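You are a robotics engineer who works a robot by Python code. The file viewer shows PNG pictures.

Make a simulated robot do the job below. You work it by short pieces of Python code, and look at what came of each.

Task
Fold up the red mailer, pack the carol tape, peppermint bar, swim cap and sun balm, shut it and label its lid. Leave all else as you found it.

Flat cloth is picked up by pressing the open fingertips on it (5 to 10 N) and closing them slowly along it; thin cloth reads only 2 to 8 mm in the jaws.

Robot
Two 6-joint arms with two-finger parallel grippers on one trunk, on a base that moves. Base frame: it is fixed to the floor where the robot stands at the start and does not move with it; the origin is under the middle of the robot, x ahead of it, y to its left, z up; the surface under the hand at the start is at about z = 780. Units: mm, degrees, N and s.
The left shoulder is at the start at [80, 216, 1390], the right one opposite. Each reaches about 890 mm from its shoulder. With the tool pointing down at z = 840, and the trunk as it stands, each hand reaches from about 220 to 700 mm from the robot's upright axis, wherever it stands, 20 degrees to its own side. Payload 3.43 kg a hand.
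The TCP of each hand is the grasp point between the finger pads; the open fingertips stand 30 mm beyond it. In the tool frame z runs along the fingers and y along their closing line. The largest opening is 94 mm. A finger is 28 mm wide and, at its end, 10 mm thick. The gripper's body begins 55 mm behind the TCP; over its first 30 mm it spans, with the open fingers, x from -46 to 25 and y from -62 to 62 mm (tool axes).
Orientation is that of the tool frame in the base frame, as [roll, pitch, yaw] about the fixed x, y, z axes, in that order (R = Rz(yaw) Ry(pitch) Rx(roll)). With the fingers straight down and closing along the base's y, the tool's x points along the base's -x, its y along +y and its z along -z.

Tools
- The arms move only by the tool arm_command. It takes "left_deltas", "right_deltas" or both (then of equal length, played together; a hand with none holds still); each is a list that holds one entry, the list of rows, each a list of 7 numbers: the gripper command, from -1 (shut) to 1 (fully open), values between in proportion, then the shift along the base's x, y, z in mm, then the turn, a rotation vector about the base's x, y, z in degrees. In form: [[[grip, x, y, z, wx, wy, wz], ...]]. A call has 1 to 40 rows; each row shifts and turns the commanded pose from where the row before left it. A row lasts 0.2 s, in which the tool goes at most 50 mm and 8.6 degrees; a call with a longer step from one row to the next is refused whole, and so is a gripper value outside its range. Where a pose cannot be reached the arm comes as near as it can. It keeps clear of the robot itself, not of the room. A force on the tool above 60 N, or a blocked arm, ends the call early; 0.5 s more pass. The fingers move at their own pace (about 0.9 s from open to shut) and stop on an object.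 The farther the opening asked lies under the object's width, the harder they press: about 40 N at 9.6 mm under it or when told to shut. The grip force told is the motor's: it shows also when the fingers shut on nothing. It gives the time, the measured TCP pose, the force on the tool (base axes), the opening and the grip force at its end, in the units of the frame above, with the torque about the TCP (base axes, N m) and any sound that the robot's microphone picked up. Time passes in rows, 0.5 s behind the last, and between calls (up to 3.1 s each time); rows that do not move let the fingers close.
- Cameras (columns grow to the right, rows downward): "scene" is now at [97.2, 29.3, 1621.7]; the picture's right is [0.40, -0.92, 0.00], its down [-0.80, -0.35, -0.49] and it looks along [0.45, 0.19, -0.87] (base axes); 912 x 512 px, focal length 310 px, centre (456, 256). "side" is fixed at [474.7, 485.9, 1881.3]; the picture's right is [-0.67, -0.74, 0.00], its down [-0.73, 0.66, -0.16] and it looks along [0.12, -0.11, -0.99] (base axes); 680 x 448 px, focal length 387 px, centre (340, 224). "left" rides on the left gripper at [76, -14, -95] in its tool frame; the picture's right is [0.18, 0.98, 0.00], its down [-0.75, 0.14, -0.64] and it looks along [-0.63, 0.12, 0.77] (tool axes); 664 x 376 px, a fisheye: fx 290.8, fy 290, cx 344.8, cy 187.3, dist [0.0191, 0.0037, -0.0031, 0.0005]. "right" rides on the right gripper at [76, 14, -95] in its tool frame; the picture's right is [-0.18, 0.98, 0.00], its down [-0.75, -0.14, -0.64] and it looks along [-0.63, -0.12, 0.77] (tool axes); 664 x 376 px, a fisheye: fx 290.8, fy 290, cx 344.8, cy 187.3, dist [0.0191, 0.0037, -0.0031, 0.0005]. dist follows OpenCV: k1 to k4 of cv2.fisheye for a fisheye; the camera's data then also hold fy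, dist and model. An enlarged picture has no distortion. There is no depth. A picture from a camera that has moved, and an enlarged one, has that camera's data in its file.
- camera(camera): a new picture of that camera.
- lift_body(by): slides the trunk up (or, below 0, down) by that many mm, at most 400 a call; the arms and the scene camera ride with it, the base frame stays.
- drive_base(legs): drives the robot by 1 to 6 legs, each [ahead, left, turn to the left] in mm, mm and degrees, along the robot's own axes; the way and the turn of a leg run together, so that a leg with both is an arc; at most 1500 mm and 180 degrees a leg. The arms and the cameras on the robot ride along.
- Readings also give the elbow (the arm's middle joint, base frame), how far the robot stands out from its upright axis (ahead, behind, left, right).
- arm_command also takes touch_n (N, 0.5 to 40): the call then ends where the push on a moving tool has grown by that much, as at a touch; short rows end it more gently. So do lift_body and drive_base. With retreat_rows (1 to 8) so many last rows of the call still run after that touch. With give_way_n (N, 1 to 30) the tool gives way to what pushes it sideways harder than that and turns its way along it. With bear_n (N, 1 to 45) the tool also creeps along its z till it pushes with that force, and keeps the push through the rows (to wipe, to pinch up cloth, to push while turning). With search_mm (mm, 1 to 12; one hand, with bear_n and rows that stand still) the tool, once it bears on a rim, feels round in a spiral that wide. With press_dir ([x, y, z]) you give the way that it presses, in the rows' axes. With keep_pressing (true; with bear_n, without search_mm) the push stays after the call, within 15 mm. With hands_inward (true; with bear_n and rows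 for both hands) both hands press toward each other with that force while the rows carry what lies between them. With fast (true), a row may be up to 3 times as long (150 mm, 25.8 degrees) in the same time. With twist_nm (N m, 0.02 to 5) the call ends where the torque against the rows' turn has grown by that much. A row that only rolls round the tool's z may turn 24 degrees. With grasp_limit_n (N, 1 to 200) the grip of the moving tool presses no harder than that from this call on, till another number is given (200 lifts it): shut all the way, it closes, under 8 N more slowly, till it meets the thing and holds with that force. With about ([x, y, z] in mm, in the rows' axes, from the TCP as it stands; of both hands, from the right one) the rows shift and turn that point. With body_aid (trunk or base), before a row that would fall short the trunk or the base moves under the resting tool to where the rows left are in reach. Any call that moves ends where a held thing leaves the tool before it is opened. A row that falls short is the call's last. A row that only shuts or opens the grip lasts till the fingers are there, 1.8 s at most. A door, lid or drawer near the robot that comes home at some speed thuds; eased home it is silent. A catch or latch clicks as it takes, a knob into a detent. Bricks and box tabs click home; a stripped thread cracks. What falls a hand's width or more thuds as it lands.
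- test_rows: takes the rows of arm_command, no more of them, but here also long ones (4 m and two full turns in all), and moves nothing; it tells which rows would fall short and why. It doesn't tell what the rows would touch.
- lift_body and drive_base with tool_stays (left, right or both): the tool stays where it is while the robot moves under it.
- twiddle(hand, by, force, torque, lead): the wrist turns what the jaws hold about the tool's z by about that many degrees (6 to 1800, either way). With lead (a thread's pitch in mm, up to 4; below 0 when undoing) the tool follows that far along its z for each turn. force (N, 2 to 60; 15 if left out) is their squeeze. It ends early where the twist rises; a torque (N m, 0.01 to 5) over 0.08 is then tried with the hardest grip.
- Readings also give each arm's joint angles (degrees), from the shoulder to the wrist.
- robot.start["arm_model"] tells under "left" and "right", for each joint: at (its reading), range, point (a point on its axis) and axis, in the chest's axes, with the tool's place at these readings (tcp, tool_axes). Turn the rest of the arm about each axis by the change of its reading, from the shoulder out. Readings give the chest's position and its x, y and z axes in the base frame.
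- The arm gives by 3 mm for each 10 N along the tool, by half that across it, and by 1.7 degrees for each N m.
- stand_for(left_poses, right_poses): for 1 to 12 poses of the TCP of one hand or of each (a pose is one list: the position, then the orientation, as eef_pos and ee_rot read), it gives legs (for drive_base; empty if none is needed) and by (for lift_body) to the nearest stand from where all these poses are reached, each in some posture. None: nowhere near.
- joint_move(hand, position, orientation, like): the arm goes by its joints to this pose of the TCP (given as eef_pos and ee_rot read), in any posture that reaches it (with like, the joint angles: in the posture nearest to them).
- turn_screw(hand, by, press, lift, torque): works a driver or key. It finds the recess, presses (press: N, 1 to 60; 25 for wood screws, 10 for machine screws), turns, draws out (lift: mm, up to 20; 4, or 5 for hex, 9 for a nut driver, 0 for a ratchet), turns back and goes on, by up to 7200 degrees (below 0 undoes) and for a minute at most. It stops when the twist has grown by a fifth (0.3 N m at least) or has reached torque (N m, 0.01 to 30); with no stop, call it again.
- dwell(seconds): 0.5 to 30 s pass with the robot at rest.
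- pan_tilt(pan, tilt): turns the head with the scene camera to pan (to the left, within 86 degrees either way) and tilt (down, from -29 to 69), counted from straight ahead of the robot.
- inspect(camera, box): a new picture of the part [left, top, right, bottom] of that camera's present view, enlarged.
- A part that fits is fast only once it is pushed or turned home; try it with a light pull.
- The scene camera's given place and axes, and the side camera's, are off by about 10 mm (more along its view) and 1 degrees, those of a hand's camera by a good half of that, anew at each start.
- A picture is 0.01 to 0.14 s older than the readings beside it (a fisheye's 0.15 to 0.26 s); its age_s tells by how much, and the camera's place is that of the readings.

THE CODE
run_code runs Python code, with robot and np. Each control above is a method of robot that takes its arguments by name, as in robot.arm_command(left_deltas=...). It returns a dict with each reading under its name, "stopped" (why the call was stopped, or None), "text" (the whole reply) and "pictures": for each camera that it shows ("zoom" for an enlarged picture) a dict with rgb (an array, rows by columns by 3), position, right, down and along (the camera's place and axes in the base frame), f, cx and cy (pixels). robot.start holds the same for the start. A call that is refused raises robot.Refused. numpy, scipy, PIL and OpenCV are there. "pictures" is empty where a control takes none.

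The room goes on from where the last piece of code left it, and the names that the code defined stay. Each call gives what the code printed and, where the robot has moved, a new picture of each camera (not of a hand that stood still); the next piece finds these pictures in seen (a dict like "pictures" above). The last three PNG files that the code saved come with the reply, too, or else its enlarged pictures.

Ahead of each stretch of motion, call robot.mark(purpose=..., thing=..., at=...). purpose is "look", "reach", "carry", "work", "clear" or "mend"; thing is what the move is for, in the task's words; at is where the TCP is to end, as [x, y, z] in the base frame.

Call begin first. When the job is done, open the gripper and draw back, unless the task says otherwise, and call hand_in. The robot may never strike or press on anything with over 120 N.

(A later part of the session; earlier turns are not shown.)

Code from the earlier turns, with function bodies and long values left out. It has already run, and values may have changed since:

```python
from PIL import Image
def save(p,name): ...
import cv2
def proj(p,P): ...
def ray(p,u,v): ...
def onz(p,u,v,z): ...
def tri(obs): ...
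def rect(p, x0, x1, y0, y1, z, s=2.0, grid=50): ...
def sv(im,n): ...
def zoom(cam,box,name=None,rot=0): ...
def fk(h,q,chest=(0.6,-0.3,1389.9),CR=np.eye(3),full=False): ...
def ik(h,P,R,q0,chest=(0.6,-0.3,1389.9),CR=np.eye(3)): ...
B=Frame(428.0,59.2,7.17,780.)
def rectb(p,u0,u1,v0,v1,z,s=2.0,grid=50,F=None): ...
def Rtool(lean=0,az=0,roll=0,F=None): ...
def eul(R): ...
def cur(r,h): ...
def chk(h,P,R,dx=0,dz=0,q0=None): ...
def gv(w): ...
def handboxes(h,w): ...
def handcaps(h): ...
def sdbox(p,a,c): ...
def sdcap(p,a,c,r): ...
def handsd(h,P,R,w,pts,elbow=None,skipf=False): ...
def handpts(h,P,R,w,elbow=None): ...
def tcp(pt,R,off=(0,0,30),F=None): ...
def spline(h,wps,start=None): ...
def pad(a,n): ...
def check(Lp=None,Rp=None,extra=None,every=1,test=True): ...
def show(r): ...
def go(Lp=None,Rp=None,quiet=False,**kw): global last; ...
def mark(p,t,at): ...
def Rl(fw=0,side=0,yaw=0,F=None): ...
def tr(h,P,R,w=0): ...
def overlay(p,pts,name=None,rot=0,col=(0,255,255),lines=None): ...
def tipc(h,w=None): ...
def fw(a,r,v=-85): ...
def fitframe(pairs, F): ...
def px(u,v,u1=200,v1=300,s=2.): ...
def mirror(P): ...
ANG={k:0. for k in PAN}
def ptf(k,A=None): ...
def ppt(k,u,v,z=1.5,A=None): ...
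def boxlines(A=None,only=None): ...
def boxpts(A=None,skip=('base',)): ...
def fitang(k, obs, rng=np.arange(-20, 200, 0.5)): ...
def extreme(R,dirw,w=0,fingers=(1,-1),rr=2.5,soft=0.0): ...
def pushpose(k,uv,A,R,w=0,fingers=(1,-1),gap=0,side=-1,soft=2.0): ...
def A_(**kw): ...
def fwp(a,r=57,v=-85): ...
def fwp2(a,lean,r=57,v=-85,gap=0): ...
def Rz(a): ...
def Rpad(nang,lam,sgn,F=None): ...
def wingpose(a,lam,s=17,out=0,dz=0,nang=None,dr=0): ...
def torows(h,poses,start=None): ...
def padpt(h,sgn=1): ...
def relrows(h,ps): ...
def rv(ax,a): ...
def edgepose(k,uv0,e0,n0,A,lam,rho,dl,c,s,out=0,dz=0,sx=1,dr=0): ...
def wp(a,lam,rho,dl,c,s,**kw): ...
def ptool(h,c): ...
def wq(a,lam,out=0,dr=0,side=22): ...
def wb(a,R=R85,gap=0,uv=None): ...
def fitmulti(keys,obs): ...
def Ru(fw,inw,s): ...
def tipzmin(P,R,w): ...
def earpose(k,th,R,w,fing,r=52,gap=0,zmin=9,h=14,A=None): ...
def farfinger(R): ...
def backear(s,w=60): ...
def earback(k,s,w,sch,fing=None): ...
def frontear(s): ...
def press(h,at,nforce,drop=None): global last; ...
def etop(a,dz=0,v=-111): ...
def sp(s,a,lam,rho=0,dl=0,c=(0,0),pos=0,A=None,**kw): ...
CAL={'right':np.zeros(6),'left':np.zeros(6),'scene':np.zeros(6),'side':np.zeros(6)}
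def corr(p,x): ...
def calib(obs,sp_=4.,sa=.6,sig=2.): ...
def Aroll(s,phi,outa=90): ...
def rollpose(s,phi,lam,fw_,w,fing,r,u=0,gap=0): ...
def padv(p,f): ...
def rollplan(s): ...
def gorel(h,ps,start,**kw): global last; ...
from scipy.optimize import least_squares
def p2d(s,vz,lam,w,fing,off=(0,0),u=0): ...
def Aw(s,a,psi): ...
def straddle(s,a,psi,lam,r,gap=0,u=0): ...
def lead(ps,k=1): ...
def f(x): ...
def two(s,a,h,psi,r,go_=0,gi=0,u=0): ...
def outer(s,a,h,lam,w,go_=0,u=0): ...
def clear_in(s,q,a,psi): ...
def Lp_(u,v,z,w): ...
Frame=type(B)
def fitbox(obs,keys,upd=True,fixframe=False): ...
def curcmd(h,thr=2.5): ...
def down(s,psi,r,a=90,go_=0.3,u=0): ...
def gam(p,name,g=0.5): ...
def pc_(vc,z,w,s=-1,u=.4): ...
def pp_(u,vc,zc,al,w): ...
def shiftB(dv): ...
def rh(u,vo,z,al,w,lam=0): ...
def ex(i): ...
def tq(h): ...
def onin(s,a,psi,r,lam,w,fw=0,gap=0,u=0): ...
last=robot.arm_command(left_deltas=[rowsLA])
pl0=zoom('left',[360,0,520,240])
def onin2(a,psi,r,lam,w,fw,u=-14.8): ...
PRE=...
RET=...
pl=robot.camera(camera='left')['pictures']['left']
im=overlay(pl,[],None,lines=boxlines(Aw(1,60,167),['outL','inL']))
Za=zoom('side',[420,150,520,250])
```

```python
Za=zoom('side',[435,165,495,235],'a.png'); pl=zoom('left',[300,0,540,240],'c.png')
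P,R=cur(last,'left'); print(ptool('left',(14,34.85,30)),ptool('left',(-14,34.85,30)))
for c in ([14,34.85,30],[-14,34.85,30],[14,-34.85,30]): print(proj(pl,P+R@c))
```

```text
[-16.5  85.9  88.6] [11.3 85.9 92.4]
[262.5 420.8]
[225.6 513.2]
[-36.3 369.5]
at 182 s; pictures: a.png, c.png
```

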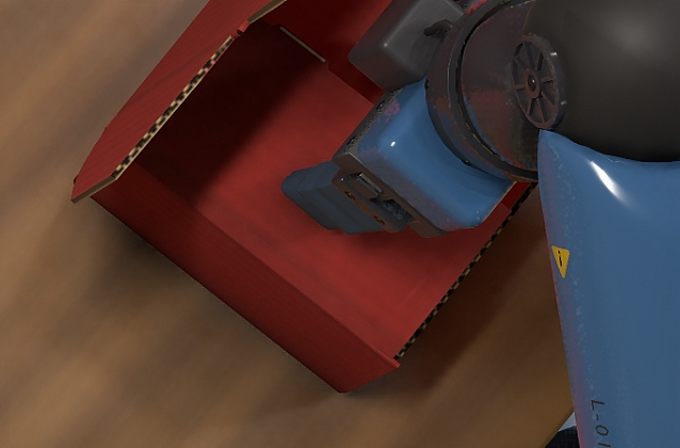

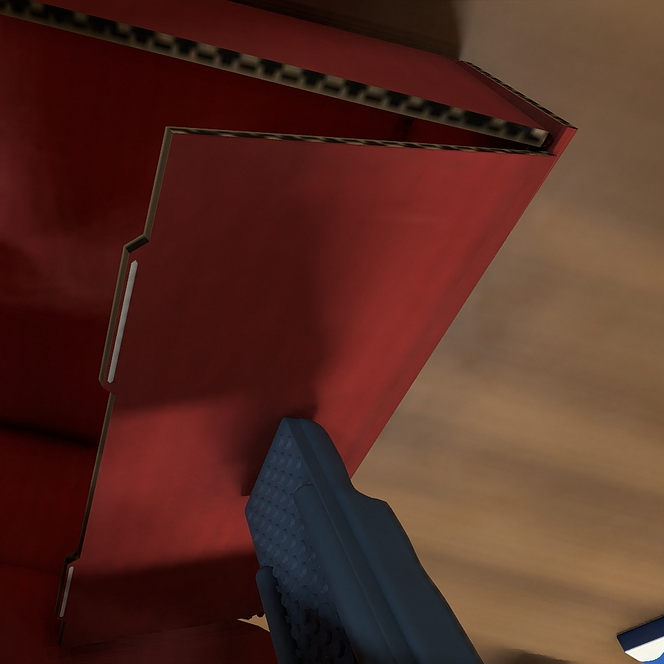

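```python
fitbox([(Za,'outL',(-76.5,118),0,(342,393)),(Za,'outL',(-76.5,191),0,(398,366)),(Za,'front',(-148,115),1.5,(400,355)),(Za,'front',(-148,30),1.5,(522,200))],[],upd=False) if False else None
def f(x):
    A=Aw(1,x[0],x[1]); p=corr(pl,x[2:8]); o=[]
    for pp,X,q,wt in [(p,B.w(ppt('inL',-69.5,268.5,0,A)),(172,133),.4),(p,B.w(ppt('inL',-72.5,198,0,A)),(556,154),.4),(p,B.w(ppt('outL',-76.5,191,0,A)),(576,128),.4),(p,B.w(ppt('outL',-76.5,118,0,A)),(468,62),.4),(p,B.w(ppt('inL',-27.5,268.5,0,A)),(115,396),.4),(p,B.w(ppt('inL',24.5,268.5,0,A)),(80,556),.4),
        (p,P+R@[14,34.85,30],(286,419),.4),(p,P+R@[-14,34.85,30],(246,511),.4),(p,B.w(ppt('front',-148,115,1.5)),(547,139),.4),
        (Za,B.w(ppt('outL',-76.5,118,0,A)),(342,393),.4),(Za,B.w(ppt('outL',-76.5,191,0,A)),(398,366),.4)]:
        o+=list((proj(pp,X)-q)*wt)
    Rk,t=ptf('inL',A); l=Rk.T@(B.b(P+R@[13,36,29])-t)
    return np.r_[o,x[2:5]/4,x[5:8]/.6,(l[2]+1.2)*1]
s_=least_squares(f,np.r_[88,165,np.zeros(6)]); print(s_.x.round(1),s_.fun.round(0))
A=Aw(1,*s_.x[:2]); Rk,t=ptf('inL',A); print(Rk.T@(B.b(P+R@[13,36,29])-t),ppt('inL',0,268.5,0,A))
CAL['left']=s_.x[2:8]
overlay(corr(pl,CAL['left']),[],'c.png',lines=boxlines(A,['outL','inL','front']))
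```

```text
[ 90.9 158.7  -3.    0.8   2.5   0.4  -0.3   0.6] [-1.  2. -2.  3.  1.  1. -2.  0.  1. -4.  2.  1. -2. -1. -2.  1.  4. -4.
  2. -2.  3. -3. -1.  0.  1.  1. -0.  1.  3.]
[-15.6 225.4   2.1] [  0.   47.7 107.3]
at 182 s; pictures: c.png
```

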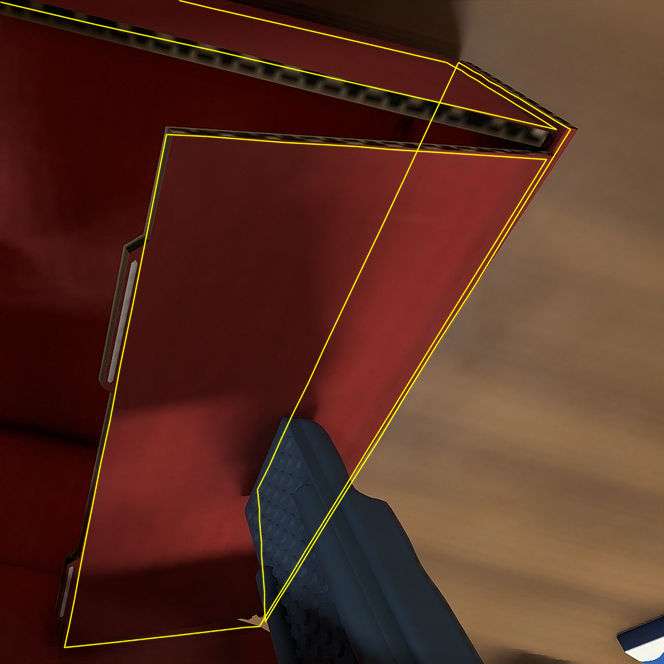

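```python
def hp(X,lam,w,c,fw=8):
    R=Rl(fw,-lam,0); return (B.w(X)-R@np.array(c,float),R,w)
Pc,Rc=curcmd('left'); X0=B.b(Pc+Rc@[13,36,29]); print(X0)
T1=[hp(X0+[0,0,dz],l,w,[13,w/2+1.2,28.8]) for dz,l,w in [(-2,11,60),(-4.5,16,48),(-4.5,17,30),(-4.5,17,12)]]
X1=B.b(T1[-1][0]+T1[-1][1]@[13,-6-7.5,28]); print(X1)
T2=[hp(X1+[0,0,dz],l,w,[13,-w/2-7.5,28]) for dz,l,w in [(-3,10,12),(-5,3,12),(-5.5,-2,26),(-6,-2,43),(-6,-2,56)]]
T=T1[:2]+lead(T1[2:]+T2)
for q,q2 in zip(T1+T2,T): print(padv(q,1).round(1),padv(q,-1).round(1),q2[2])
check(T,None,extra={k:v for k,v in boxpts().items() if k in ('front','back','lid','flap','wingL')})
mark('work','red mailer: left inner wall',T[-1][0])
go(T,None)
pl=robot.camera(camera='left')['pictures']['left']
im=overlay(corr(pl,CAL['left']),[],None,lines=boxlines(Aw(1,90,172),['outL','inL'])); Image.fromarray(im).resize((1328,752),Image.BICUBIC).save('c.png')
print(padpt('left',1),padpt('left',-1))
```

```text
[-15.5  87.   87.6]
[-16.4  67.4  89.9]
[-2.5 85.6 86.5] [-4.1 26.7 97.9] 60
[-2.5 85.5 84.1] [-4.3 39.4 97.2] 48
[-2.5 85.5 84.2] [-3.7 56.8 92.9] 12
[-2.5 85.5 84.2] [-3.  74.  87.6] 12
[-2.8 86.3 83.4] [-3.1 74.5 85.5] 12
[-3.1 86.8 83.7] [-3.2 74.8 84.3] 26
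[ -3.4 101.   85.4] [-3.3 75.  84.5] 43
[ -3.5 118.   85.5] [-3.3 75.  84. ] 56
[ -3.6 130.9  85.9] [-3.3 75.  84. ] 56
left n 9 ikerr 0.0 qmin [ -26.9   -8.3    0.   112.2   -6.4 -104.1   26. ] qmax [-16.   -2.8   0.  116.1  12.1 -93.3  34.3] dq 7.3 step 9.5 7.0
   {'lid': (30, 3), 'flap': (30, 0), 'wingL': (30, 3)}
   hands apart 30 at 0
    every row is in reach
left tcp [432.9  95.7 895. ] tip(box) [ -2.6 105.6  85.3] rot [ 178.     8.1 -171. ] F(box) [-1.9  0.4  1.6] w 55.8 gf 0.1
right tcp [459.9 -82.9 812. ] tip(box) [ -7.9 -75.3   2. ] rot [ 178.5    0.4 -171. ] F(box) [-1.7 -4.6 20.2] w 93.5 gf 0.0
stopped: None | t 184.5 | chest [32.4, 1.1, 1389.9] | left joints allow a turn about the tool's z of: [200.0, -140.0] stops so far: 2, the hardest at 76 N
[ -2.7 133.5  86.3] [-2.5 77.7 84.4]
at 185 s; pictures: scene, left, side, c.png
```

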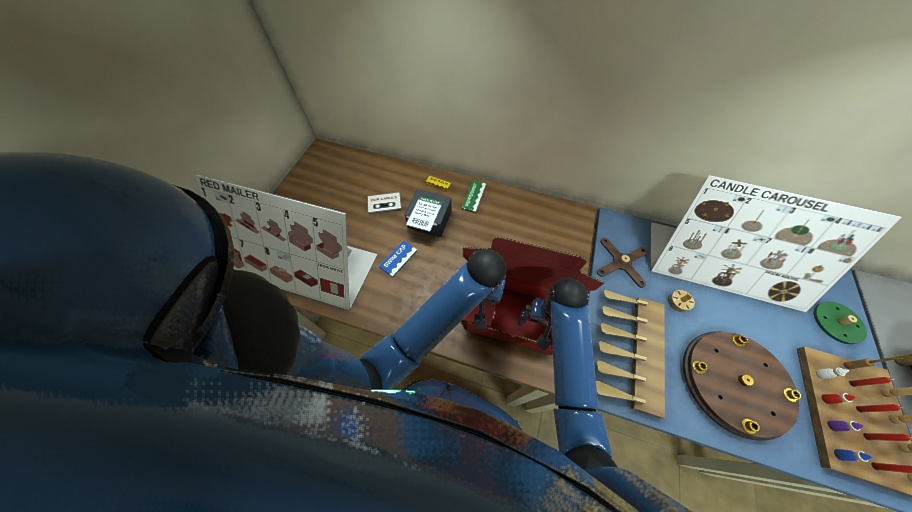

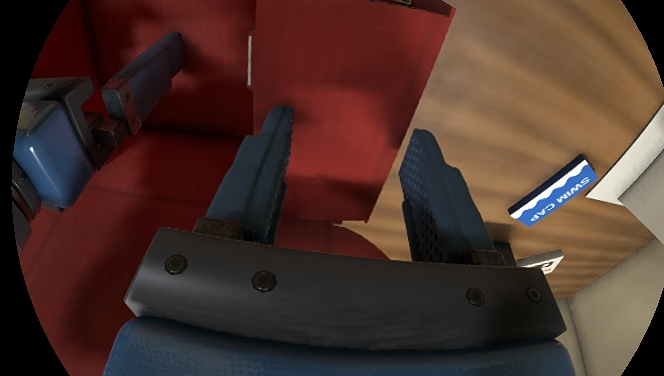

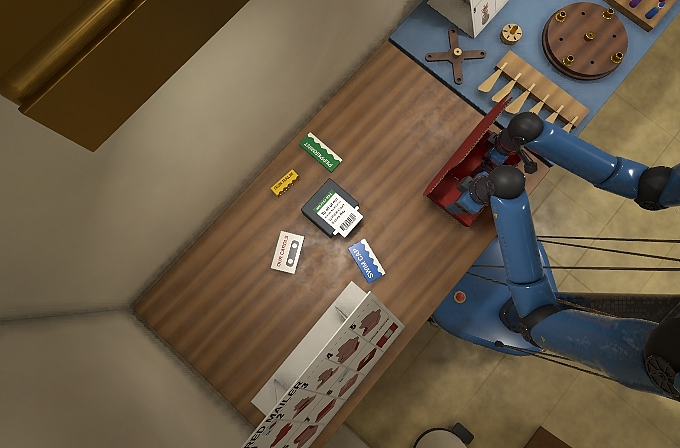

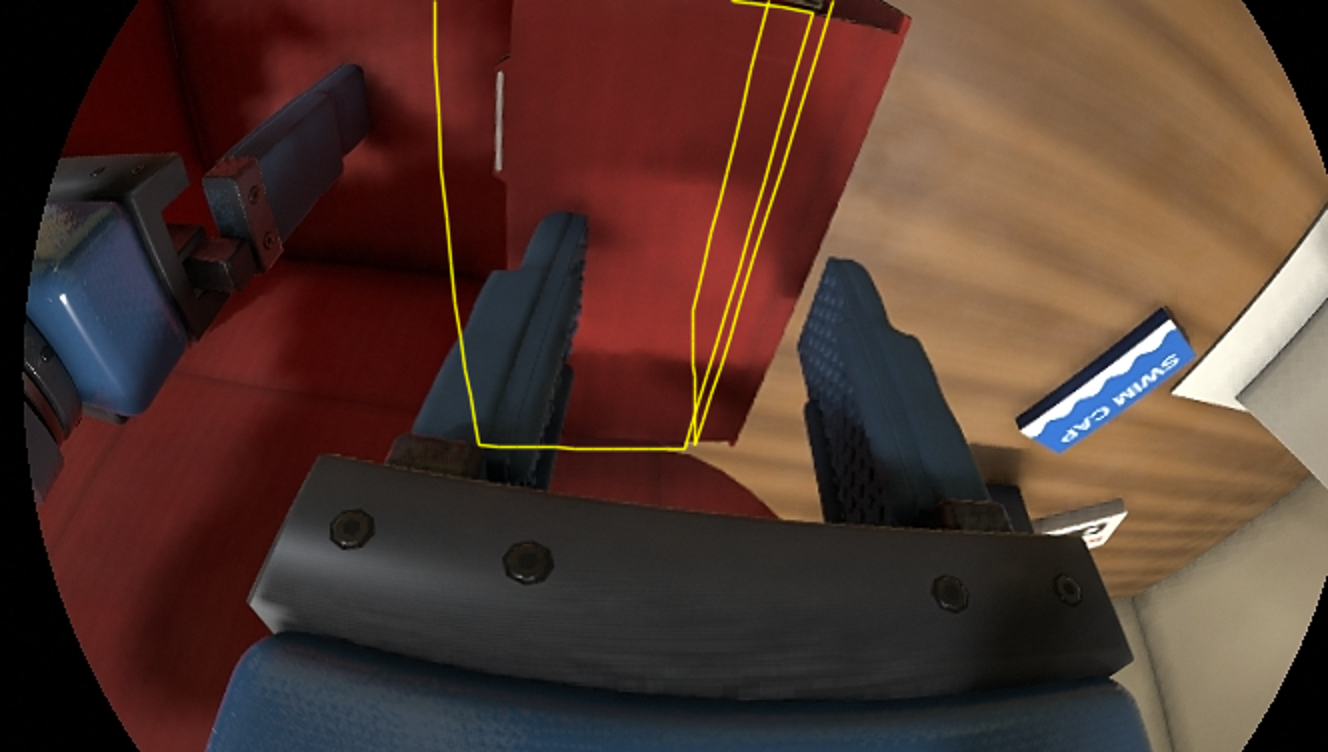

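```python
X1=B.b(T[-1][0]+T[-1][1]@[13,-28-4,29]); print(X1)
def inn(X,l,w,fw=8): return hp(X,l,w,[13,-w/2-1.2,28.8],fw)
U1=[hp(X1+[0,0,dz],l,w,[13,-w/2-4,29]) for dz,l,w in [(0,-1,62),(-.3,2,68),(-1,9,70),(-1.5,16,70),(-2,22,68)]]
def two2(a,h,psi,r,fw,uc,go_=0):
    A=Aw(1,a,psi); O=ppt('outL',uc,118+h,-1.2-go_,A); I=ppt('inL',uc,198+r,-1.2,A); d=I-O
    lam=np.degrees(np.arctan2(d[2],-d[1])); return inn(I,lam,np.linalg.norm(d)-2.4,fw),lam
U2=[]
for a,h,psi,fw in [(79,58,174,8),(83,58,180,9),(86,58,189,11)]:
    q,l=two2(a,h,psi,53,fw,-15); U2.append(q); print(a,psi,round(l,1))
for q in U1+U2: print(padv(q,1).round(1),padv(q,-1).round(1),round(q[2],1))
U=lead(U1[:2])+U1[2:]+U2
check(U,None,extra={k:v for k,v in boxpts().items() if k in ('front','back','lid','flap','wingL')})
mark('work','red mailer: left inner wall',U[-1][0])
go(U,None)
pl=robot.camera(camera='left')['pictures']['left']
im=overlay(corr(pl,CAL['left']),[],None,lines=boxlines(Aw(1,86,189),['outL','inL'])); Image.fromarray(im).resize((1328,752),Image.BICUBIC).save('c.png')
print(padpt('left',1),padpt('left',-1))
```

```text
[-16.3  70.9  83. ]
79 174 27.3
83 180 21.6
86 189 13.5
[ -3.4 137.   85. ] [-3.3 75.  83.9] 62
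[ -2.9 142.9  81.1] [-3.3 74.9 83.4] 68
[ -1.7 143.9  71.4] [-3.2 74.7 82.2] 70
[ -0.5 141.8  62.2] [-3.1 74.5 81.3] 70
[  0.5 137.3  55.2] [-3.1 74.3 80.4] 68
[  2.  130.1  59.5] [-1.9 75.9 87.2] 61.0
[  1.6 126.2  60.4] [-1.9 69.9 82.4] 60.5
[  0.7 123.3  61. ] [-2.  66.  74.5] 58.9
left n 8 ikerr 0.0 qmin [ -23.8  -11.5    0.   113.8   -5.2 -103.2   13.5] qmax [ -4.   -4.8   0.  115.7  24.8 -88.3  31.4] dq 10.2 step 8.1 8.4
   {'lid': (31, 2), 'flap': (31, 0), 'wingL': (28, 5)}
   hands apart 67 at 7
    every row is in reach
left tcp [434.9  93.4 876.8] tip(box) [ 0.6 94.9 68.2] rot [-166.2   11.3 -170.5] F(box) [-0.8  0.5  1.6] w 64.0 gf 0.2
right tcp [460.  -82.9 812. ] tip(box) [ -8.  -75.3   2. ] rot [ 178.6    0.2 -171. ] F(box) [-3.6 -3.8 19.6] w 93.6 gf 0.0
stopped: None | t 186.9 | chest [32.7, 1.3, 1389.9] | left joints allow a turn about the tool's z of: [190.0, -140.0] stops so far: 2, the hardest at 76 N
[  1.8 126.   60.7] [-0.7 63.8 75.7]
at 187 s; pictures: scene, left, side, c.png
```

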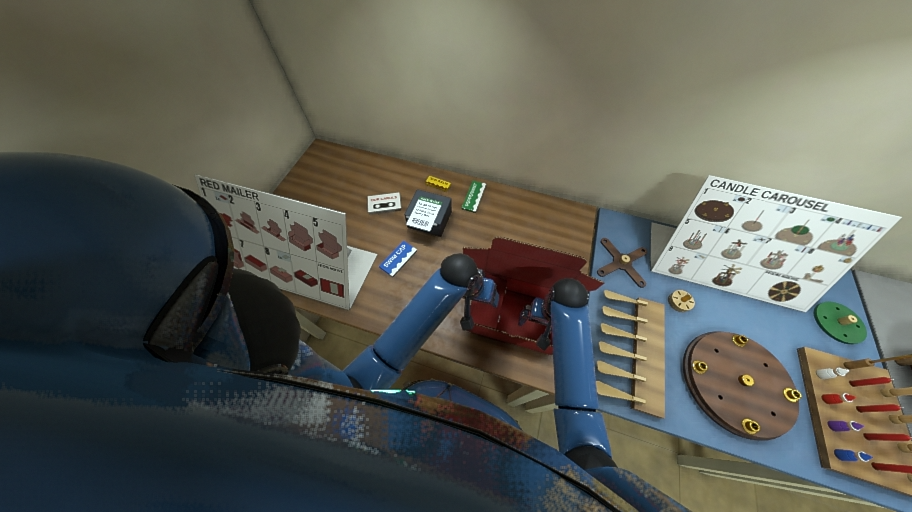

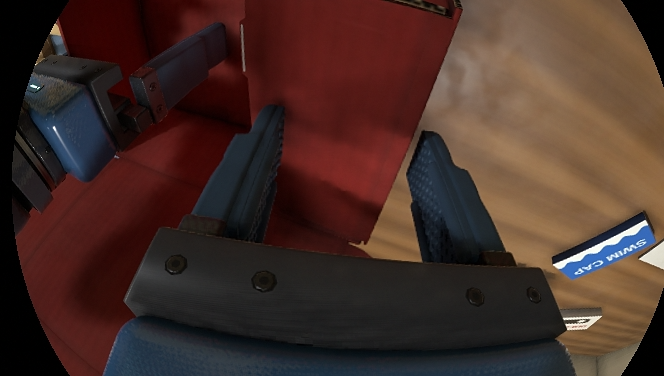

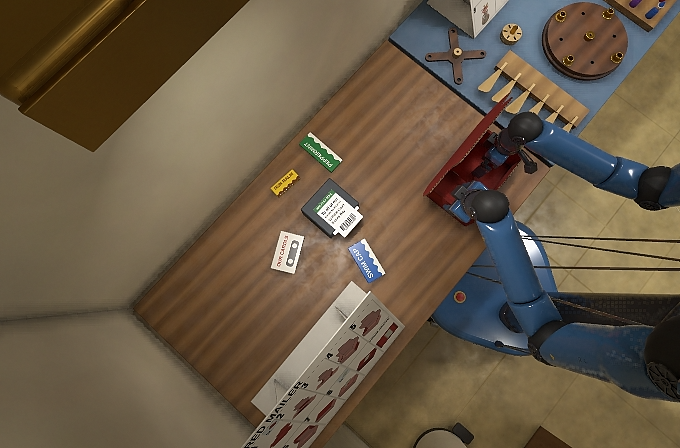

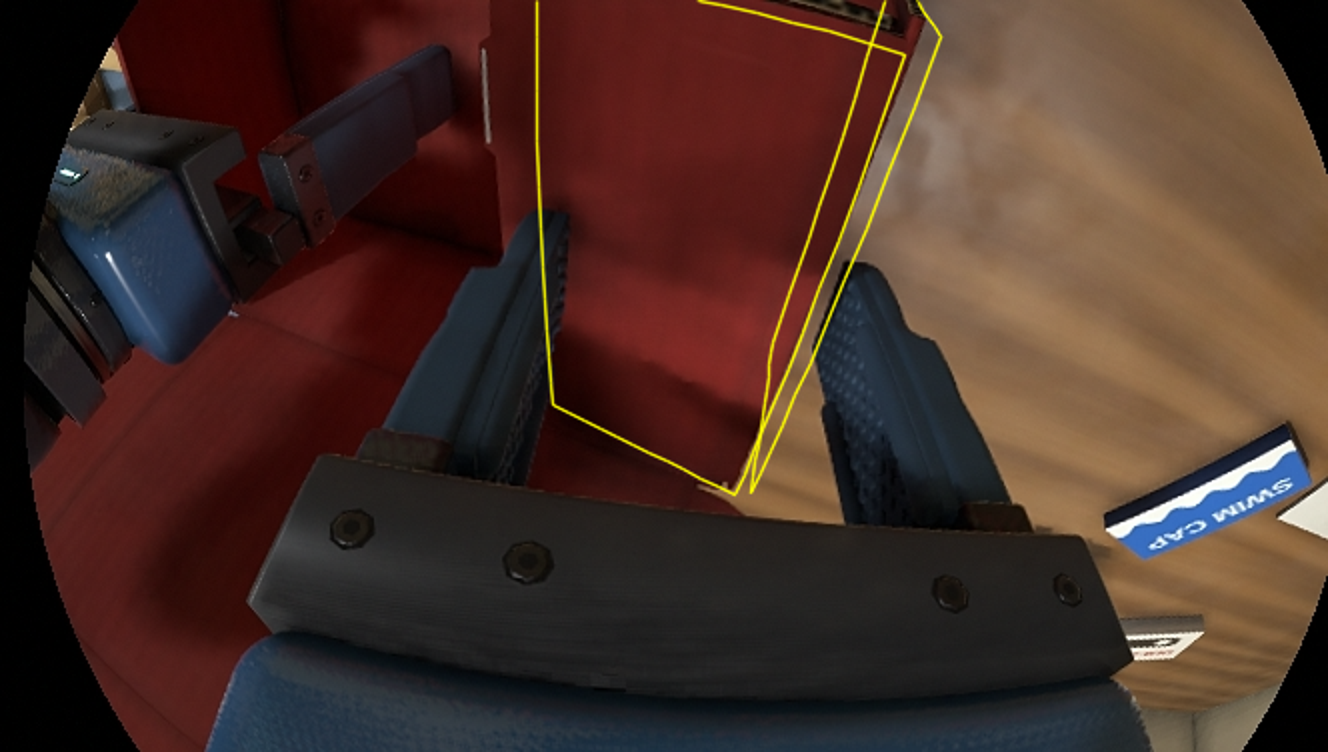

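```python
def down2(psi,lam,fw,uc,r=51,vo=122):
    I=ppt('inL',uc,198+r,-1.2,Aw(1,90,psi)); I[1]-=1
    w=(vo-(I[1]-1.2))/np.cos(np.radians(lam)); return inn(I,lam,w,fw)
D=[down2(*x) for x in [(197,7,14,-13),(210,1,18,-11),(222,0,22,-9),(233,0,26,-7),(243,0,30,-5),(252,0,33,-3),(259,0,33,-1)]]
D+=[pp_(11,114.3,21,33,12),pp_(11,113.8,19,33,7),pp_(11,113.8,19,33,7)]
for q in D: print(padv(q,1).round(1),padv(q,-1).round(1),round(q[2],1))
check(D,None,extra={k:v for k,v in boxpts().items() if k in ('front','back','lid','flap','wingL')})
mark('work','red mailer: left inner wall',D[-1][0])
go(D,None)
pl=zoom('left',[230,0,510,280]); gam(pl,'c.png',.6)
pc=zoom('scene',[460,280,530,345]); gam(pc,'b.png',.5)
```

```text
[  1.8 124.2  60.9] [-0.1 62.9 68.2] 61.8
[  2.1 124.4  56.7] [ 1.7 66.6 57.7] 57.8
[  3.5 124.4  49. ] [ 3.5 72.1 49. ] 52.3
[  5.2 124.4  42.2] [ 5.2 78.7 42.2] 45.7
[  6.9 124.4  37.4] [ 6.9 85.8 37.4] 38.6
[  8.6 124.4  34. ] [ 8.6 93.  34. ] 31.4
[ 10.6 124.4  31.7] [10.6 98.9 31.7] 25.5
[ 11.  120.3  28.6] [ 11.  108.3  28.6] 12
[ 11.  117.3  26.6] [ 11.  110.3  26.6] 7
[ 11.  117.3  26.6] [ 11.  110.3  26.6] 7
left n 10 ikerr 0.0 qmin [-33.  -17.3   0.  108.5 -23.  -89.   30.5] qmax [-22.5  -9.9   0.  114.3  -1.2 -66.9  45.9] dq 8.6 step 9.2 7.2
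   {'table': (19, 8), 'front': (22, 8), 'wingL': (39, 0)}
   hands apart 60 at 1
    every row is in reach
left tcp [434.3 100.1 863.5] tip(box) [ 11.6 109.   58.3] rot [ 178.6   32.9 -172.3] F(box) [ 1.7 11.   9.7] w 17.0 gf 18.4
right tcp [464.6 -82.  812. ] tip(box) [ -3.2 -75.2   2. ] rot [ 178.6    0.4 -171.2] F(box) [ 2.3 -5.4  4.2] w 94.1 gf 0.2
stopped: stopped in row 8 (left hand): the force on the tool passed its limit at 62 N (the readings are from after the stop); the commanded pose is now the measured one | t 188.8 | chest [35.8, 2.6, 1389.3] | left joints allow a turn about the tool's z of: [210.0, -120.0] stops so far: 3, the hardest at 76 N stopped in row 8 (left hand): the force on the tool passed its limit at 62 N (the readings are from after the stop); the commanded pose is now the measured one
at 189 s; hardest force stop 62 N; pictures: scene, right, left, side, c.png, b.png
```

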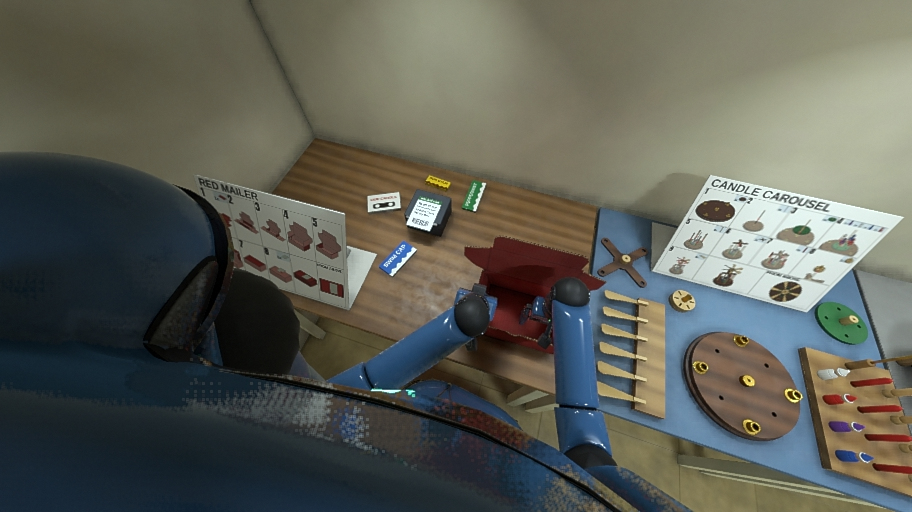

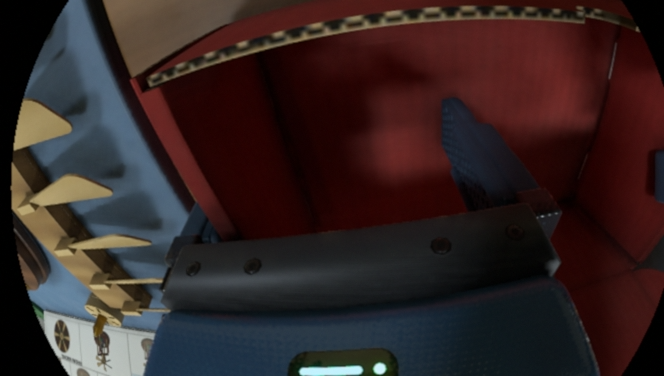

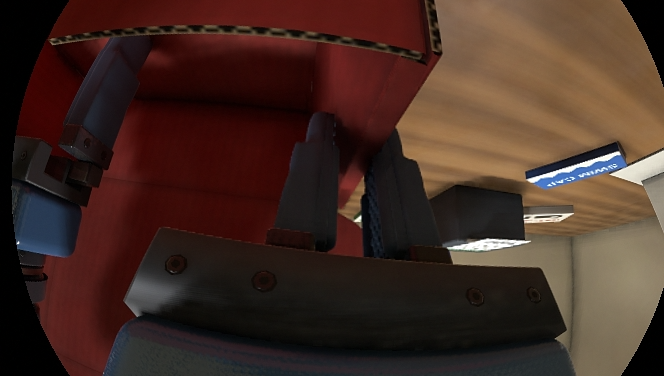

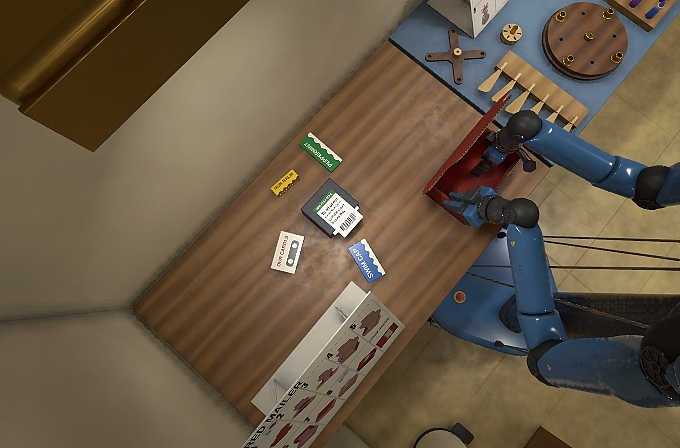

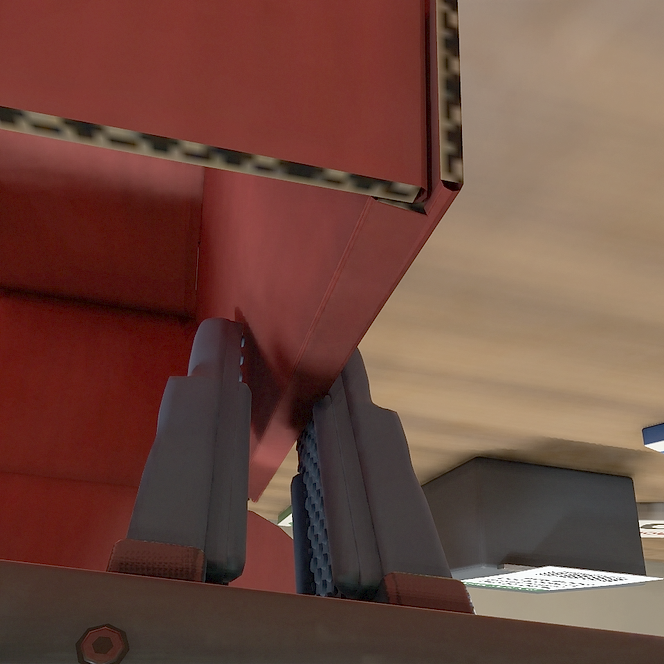

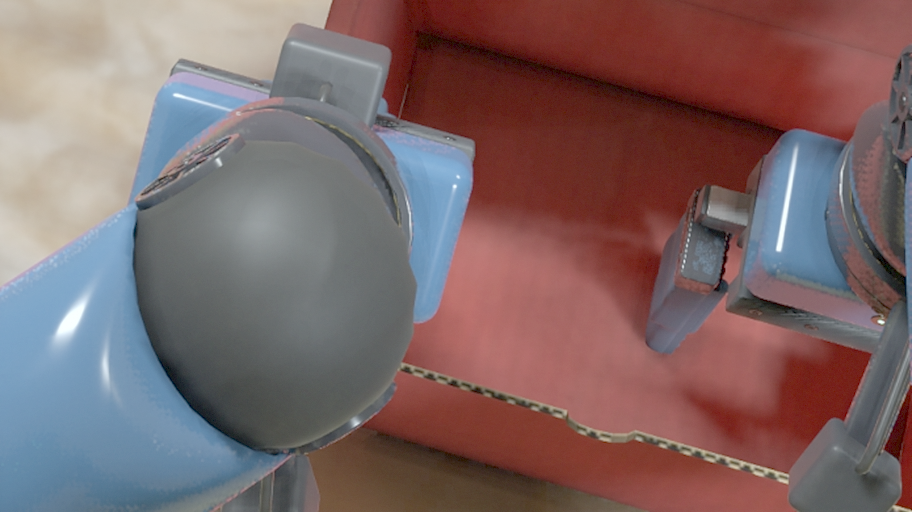

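```python
Za=zoom('side',[420,160,500,240],'a.png'); Zb=zoom('side',[470,110,540,190],'b.png')
plc=corr(zoom('left',[230,0,510,280]),CAL['left']); overlay(plc,[],'c.png',lines=boxlines(Aw(1,90,250),['outL','inL','front','stripL']))
print(padpt('left',1),padpt('left',-1))
```

```text
[ 11.7 117.5  58.5] [ 11.5 100.5  58.1]
at 189 s; pictures: a.png, b.png, c.png
```

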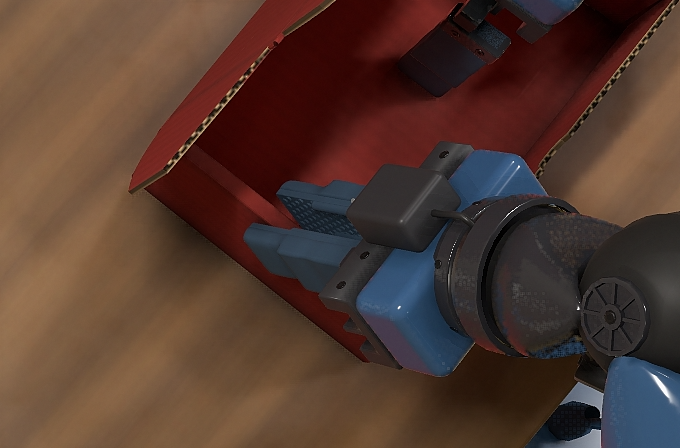

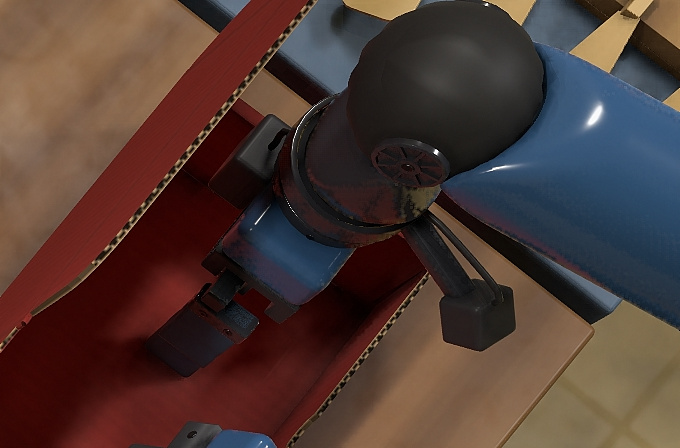

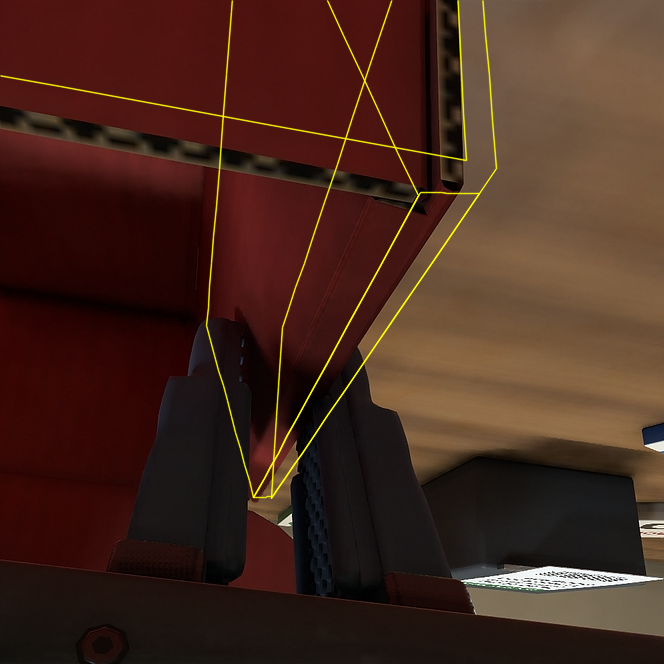

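```python
def fitlines(obs,keys=(),upd=True,Af=None,x1=()):
    """obs: (pic,panel,uvA,uvB,z,(col,row)): pixel lies on the line uvA-uvB (uvB None: point)"""
    def f(x):
        F=Frame(x[0],x[1],x[2]); A=A_(**dict(zip(keys,x[3:]))); o=[]
        for p,k,a,b,z,q in obs:
            D=ray(p,*q); C=np.array(p['position']); Xa=F.w(ppt(k,*a,z,A))
            if b is None:
                e=np.cross(D,Xa-C); o+=list(e)
            else:
                Xb=F.w(ppt(k,*b,z,A)); n=np.cross(D,Xb-Xa); o.append((Xa-C)@n/np.linalg.norm(n))
        return np.r_[o,(x-x0)[:3]*.01,(x-x0)[3:]*.03]
    x0=np.r_[B.o[:2],B.yaw,[ANG[k] for k in keys]]
    s_=least_squares(f,x0); x=s_.x
    print('shift(box)',B.b([x[0],x[1],780])[:2].round(1),'yaw',round(x[2],2),{k:round(float(v),1) for k,v in zip(keys,x[3:])},'res',s_.fun[:-len(x)].round(1))
    if upd: B.set(x[0],x[1],x[2]); ANG.update(dict(zip(keys,x[3:])))
ANG.update(outL=90,stripL=70,inL=90,front=91,back=90.5)
obs=[(Za,'outL',(76.5,118),(-76.5,118),0,(150,194)),(Za,'outL',(76.5,118),(-76.5,118),0,(362,360)),
 (Za,'front',(-148,115),(-148,-115),1.5,(672,6)),(Za,'front',(-148,115),(-148,-115),1.5,(585,118)),(Zb,'front',(-148,115),(-148,-115),1.5,(424,279)),(Zb,'front',(-148,115),(-148,-115),1.5,(335,394)),
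 (Zb,'stripR',(73,-191),(-73,-191),0,(241,98)),
 (plc,'outL',(-76.5,191),None,1.5,(452,183)),(plc,'front',(-148,115),(-148,-115),1.5,(2,120)),(plc,'outL',(76.5,191),(-76.5,191),0,(362,343))]
fitlines(obs,['outL'])
print(padpt('left',1),padpt('left',-1),padpt('right',1),padpt('right',-1))
overlay(plc,[],'c.png',lines=boxlines(Aw(1,ANG['outL'],250),['outL','inL','front','stripL']))
```

```text
shift(box) [2.7 0.4] yaw 8.65 {'outL': 93.4} res [ 0.3 -0.1 -0.2 -0.3  0.3  0.2 -0.2  0.1 -0.4 -0.2  0.5  0.1]
[  8.2 117.2  58.5] [  8.1 100.2  58.1] [ -5.5 -28.6   3.2] [  -5.3 -122.7    0.9]
at 189 s; pictures: c.png
```

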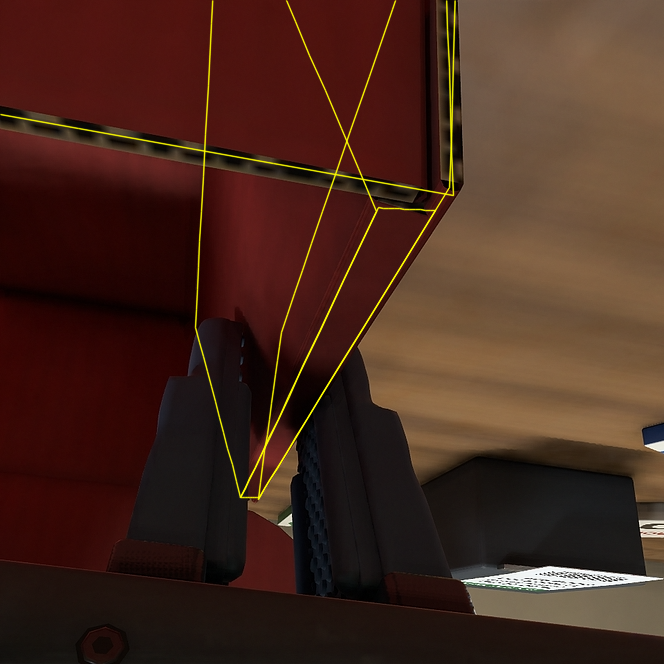

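```python
def pq(u,vc,zc,al,lam,w):
    R=Rl(al,-lam,0); return (tcp([u,vc,zc+14*np.sin(np.radians(abs(al)))],R),R,w)
E=[pq(8,109.5,52,33,3,21),pq(8,109.8,51,33,7,21),pq(8,109.8,45,33,7,21),pq(8,109.8,37,33,7,21),pq(8,109.8,29,33,6,21),pq(8,110,22,33,3,21),pq(8,110.3,19,33,0,21)]
print(np.round(torows('left',E,start=cur(last,'left')),1))
mark('mend','red mailer: left inner wall',E[-1][0])
gorel('left',E,cur(last,'left'),touch_n=22)
plc=zoom('left',[230,20,510,300]); gam(plc,'c.png',.6)
pc=zoom('scene',[460,270,530,335]); gam(pc,'b.png',.5)
```

```text
[[-0.6 -0.6  2.8  1.3 -3.6 -0.6 -1.4]
 [-0.6 -0.3  2.4 -1.2 -3.3 -0.5 -2.2]
 [-0.6  0.   0.  -6.   0.   0.   0. ]
 [-0.6  0.   0.  -8.   0.   0.   0. ]
 [-0.6  0.  -0.5 -8.   0.8  0.1  0.5]
 [-0.6  0.1 -1.4 -6.9  2.5  0.4  1.6]
 [-0.6  0.2 -1.3 -3.   2.5  0.4  1.6]]
left tcp [436.  100.8 841.8] tip(box) [ 10.4 106.5  37. ] rot [-175.6   34.1 -170.9] F(box) [-0.   1.8  0.3] w 23.2 gf 8.7
right tcp [464.9 -81.8 812.2] tip(box) [ -4.9 -75.4   2.2] rot [ 178.4    0.7 -171.2] F(box) [ 0.6 -2.   0.4] w 94.1 gf 0.1
stopped: stopped in row 7 (left hand): the force on the tool changed by as much as was asked; the commanded pose now lies on the row's line, as far along as the tool got | t 191.2 | chest [35.1, -0.2, 1390.3] | left joints allow a turn about the tool's z of: [210.0, -130.0] stops so far: 3, the hardest at 76 N stopped in row 7 (left hand): the force on the tool changed by as much as was asked; the commanded pose now lies on the row's line, as far along as the tool got
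at 191 s; pictures: scene, left, side, c.png, b.png
```

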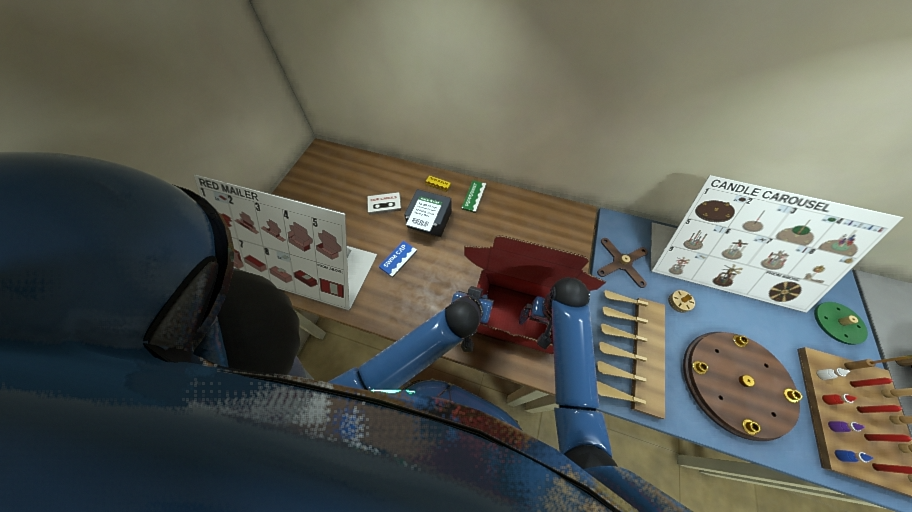

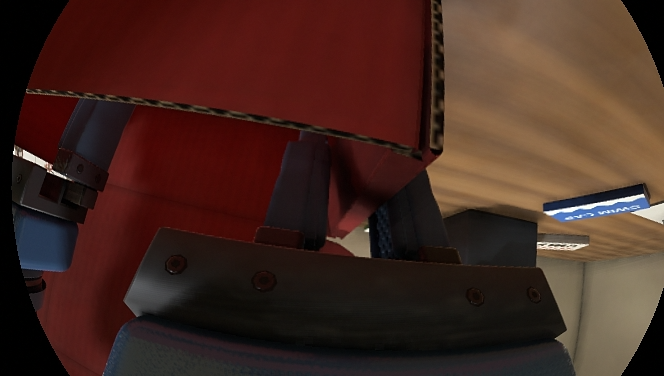

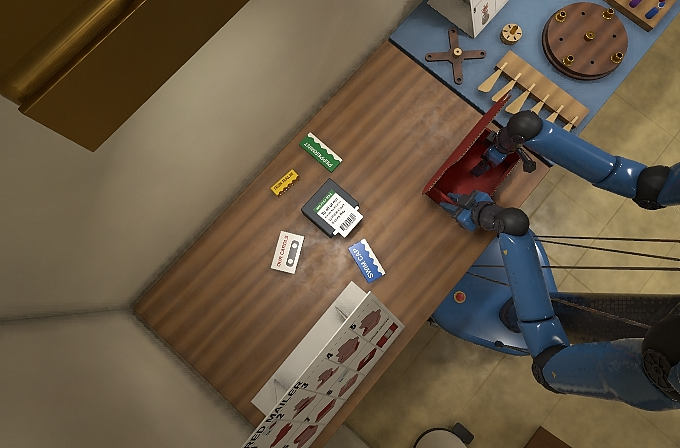

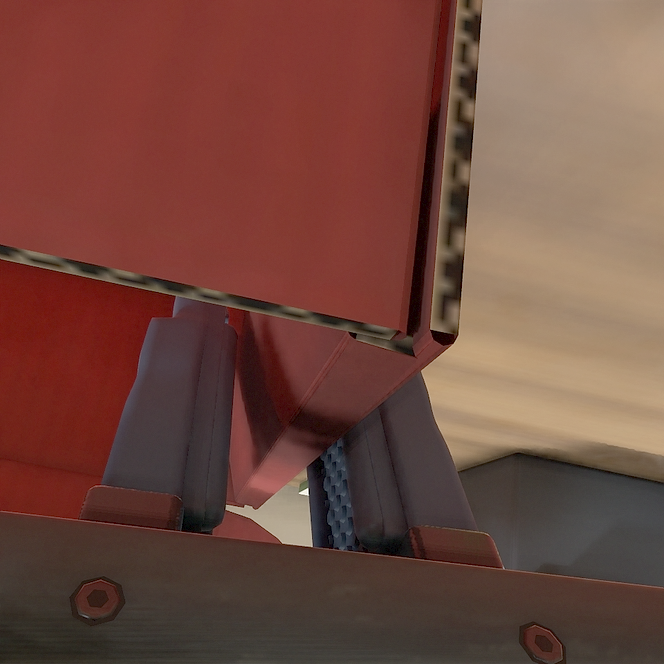

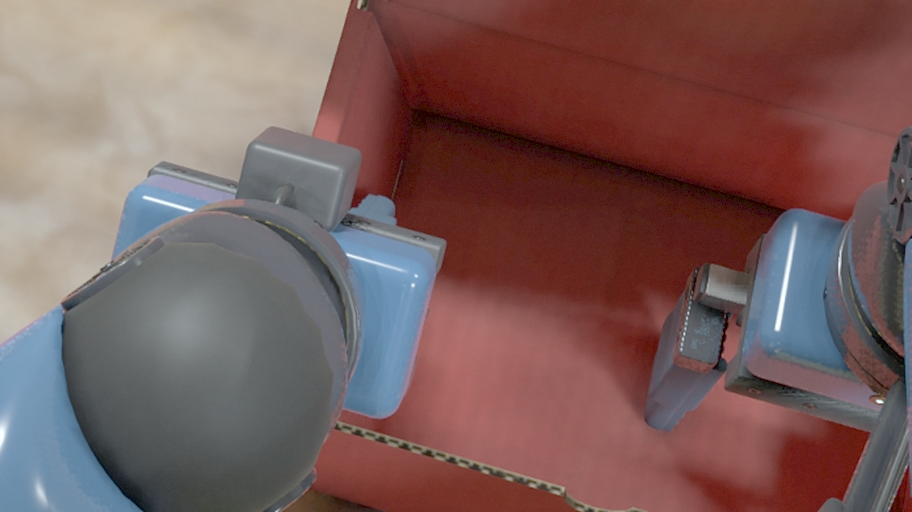

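```python
E2=[pq(10,107.5,30,33,2,17),pq(10,109.5,31,33,0,10),pq(10,111,31.5,33,0,0),pq(10,111.5,31.5,33,0,0),pq(10,111.5,31.5,33,0,0)]
mark('work','red mailer: left tabs',E2[-1][0])
gorel('left',E2,cur(last,'left'))
plc=zoom('left',[230,20,510,300]); gam(plc,'c.png',.6)
pc=zoom('scene',[475,275,510,310]); gam(pc,'b.png',.5)
pr=zoom('right',[540,0,664,220]); gam(pr,'a.png',.5)
```

```text
left tcp [435.  102.9 845.6] tip(box) [  9.4 109.9  40.5] rot [-177.7   33.2 -170.7] F(box) [0.5 2.5 3.2] w 16.0 gf 39.9
right tcp [464.2 -82.4 811.7] tip(box) [ -5.7 -75.8   1.7] rot [ 178.2    0.7 -171.2] F(box) [ 0.5 -2.5  3.9] w 94.0 gf 0.1
stopped: None | t 193.0 | chest [33.7, 1.3, 1390.9] | left joints allow a turn about the tool's z of: [210.0, -120.0] stops so far: 3, the hardest at 76 N
at 193 s; pictures: scene, left, side, c.png, b.png, a.png
```

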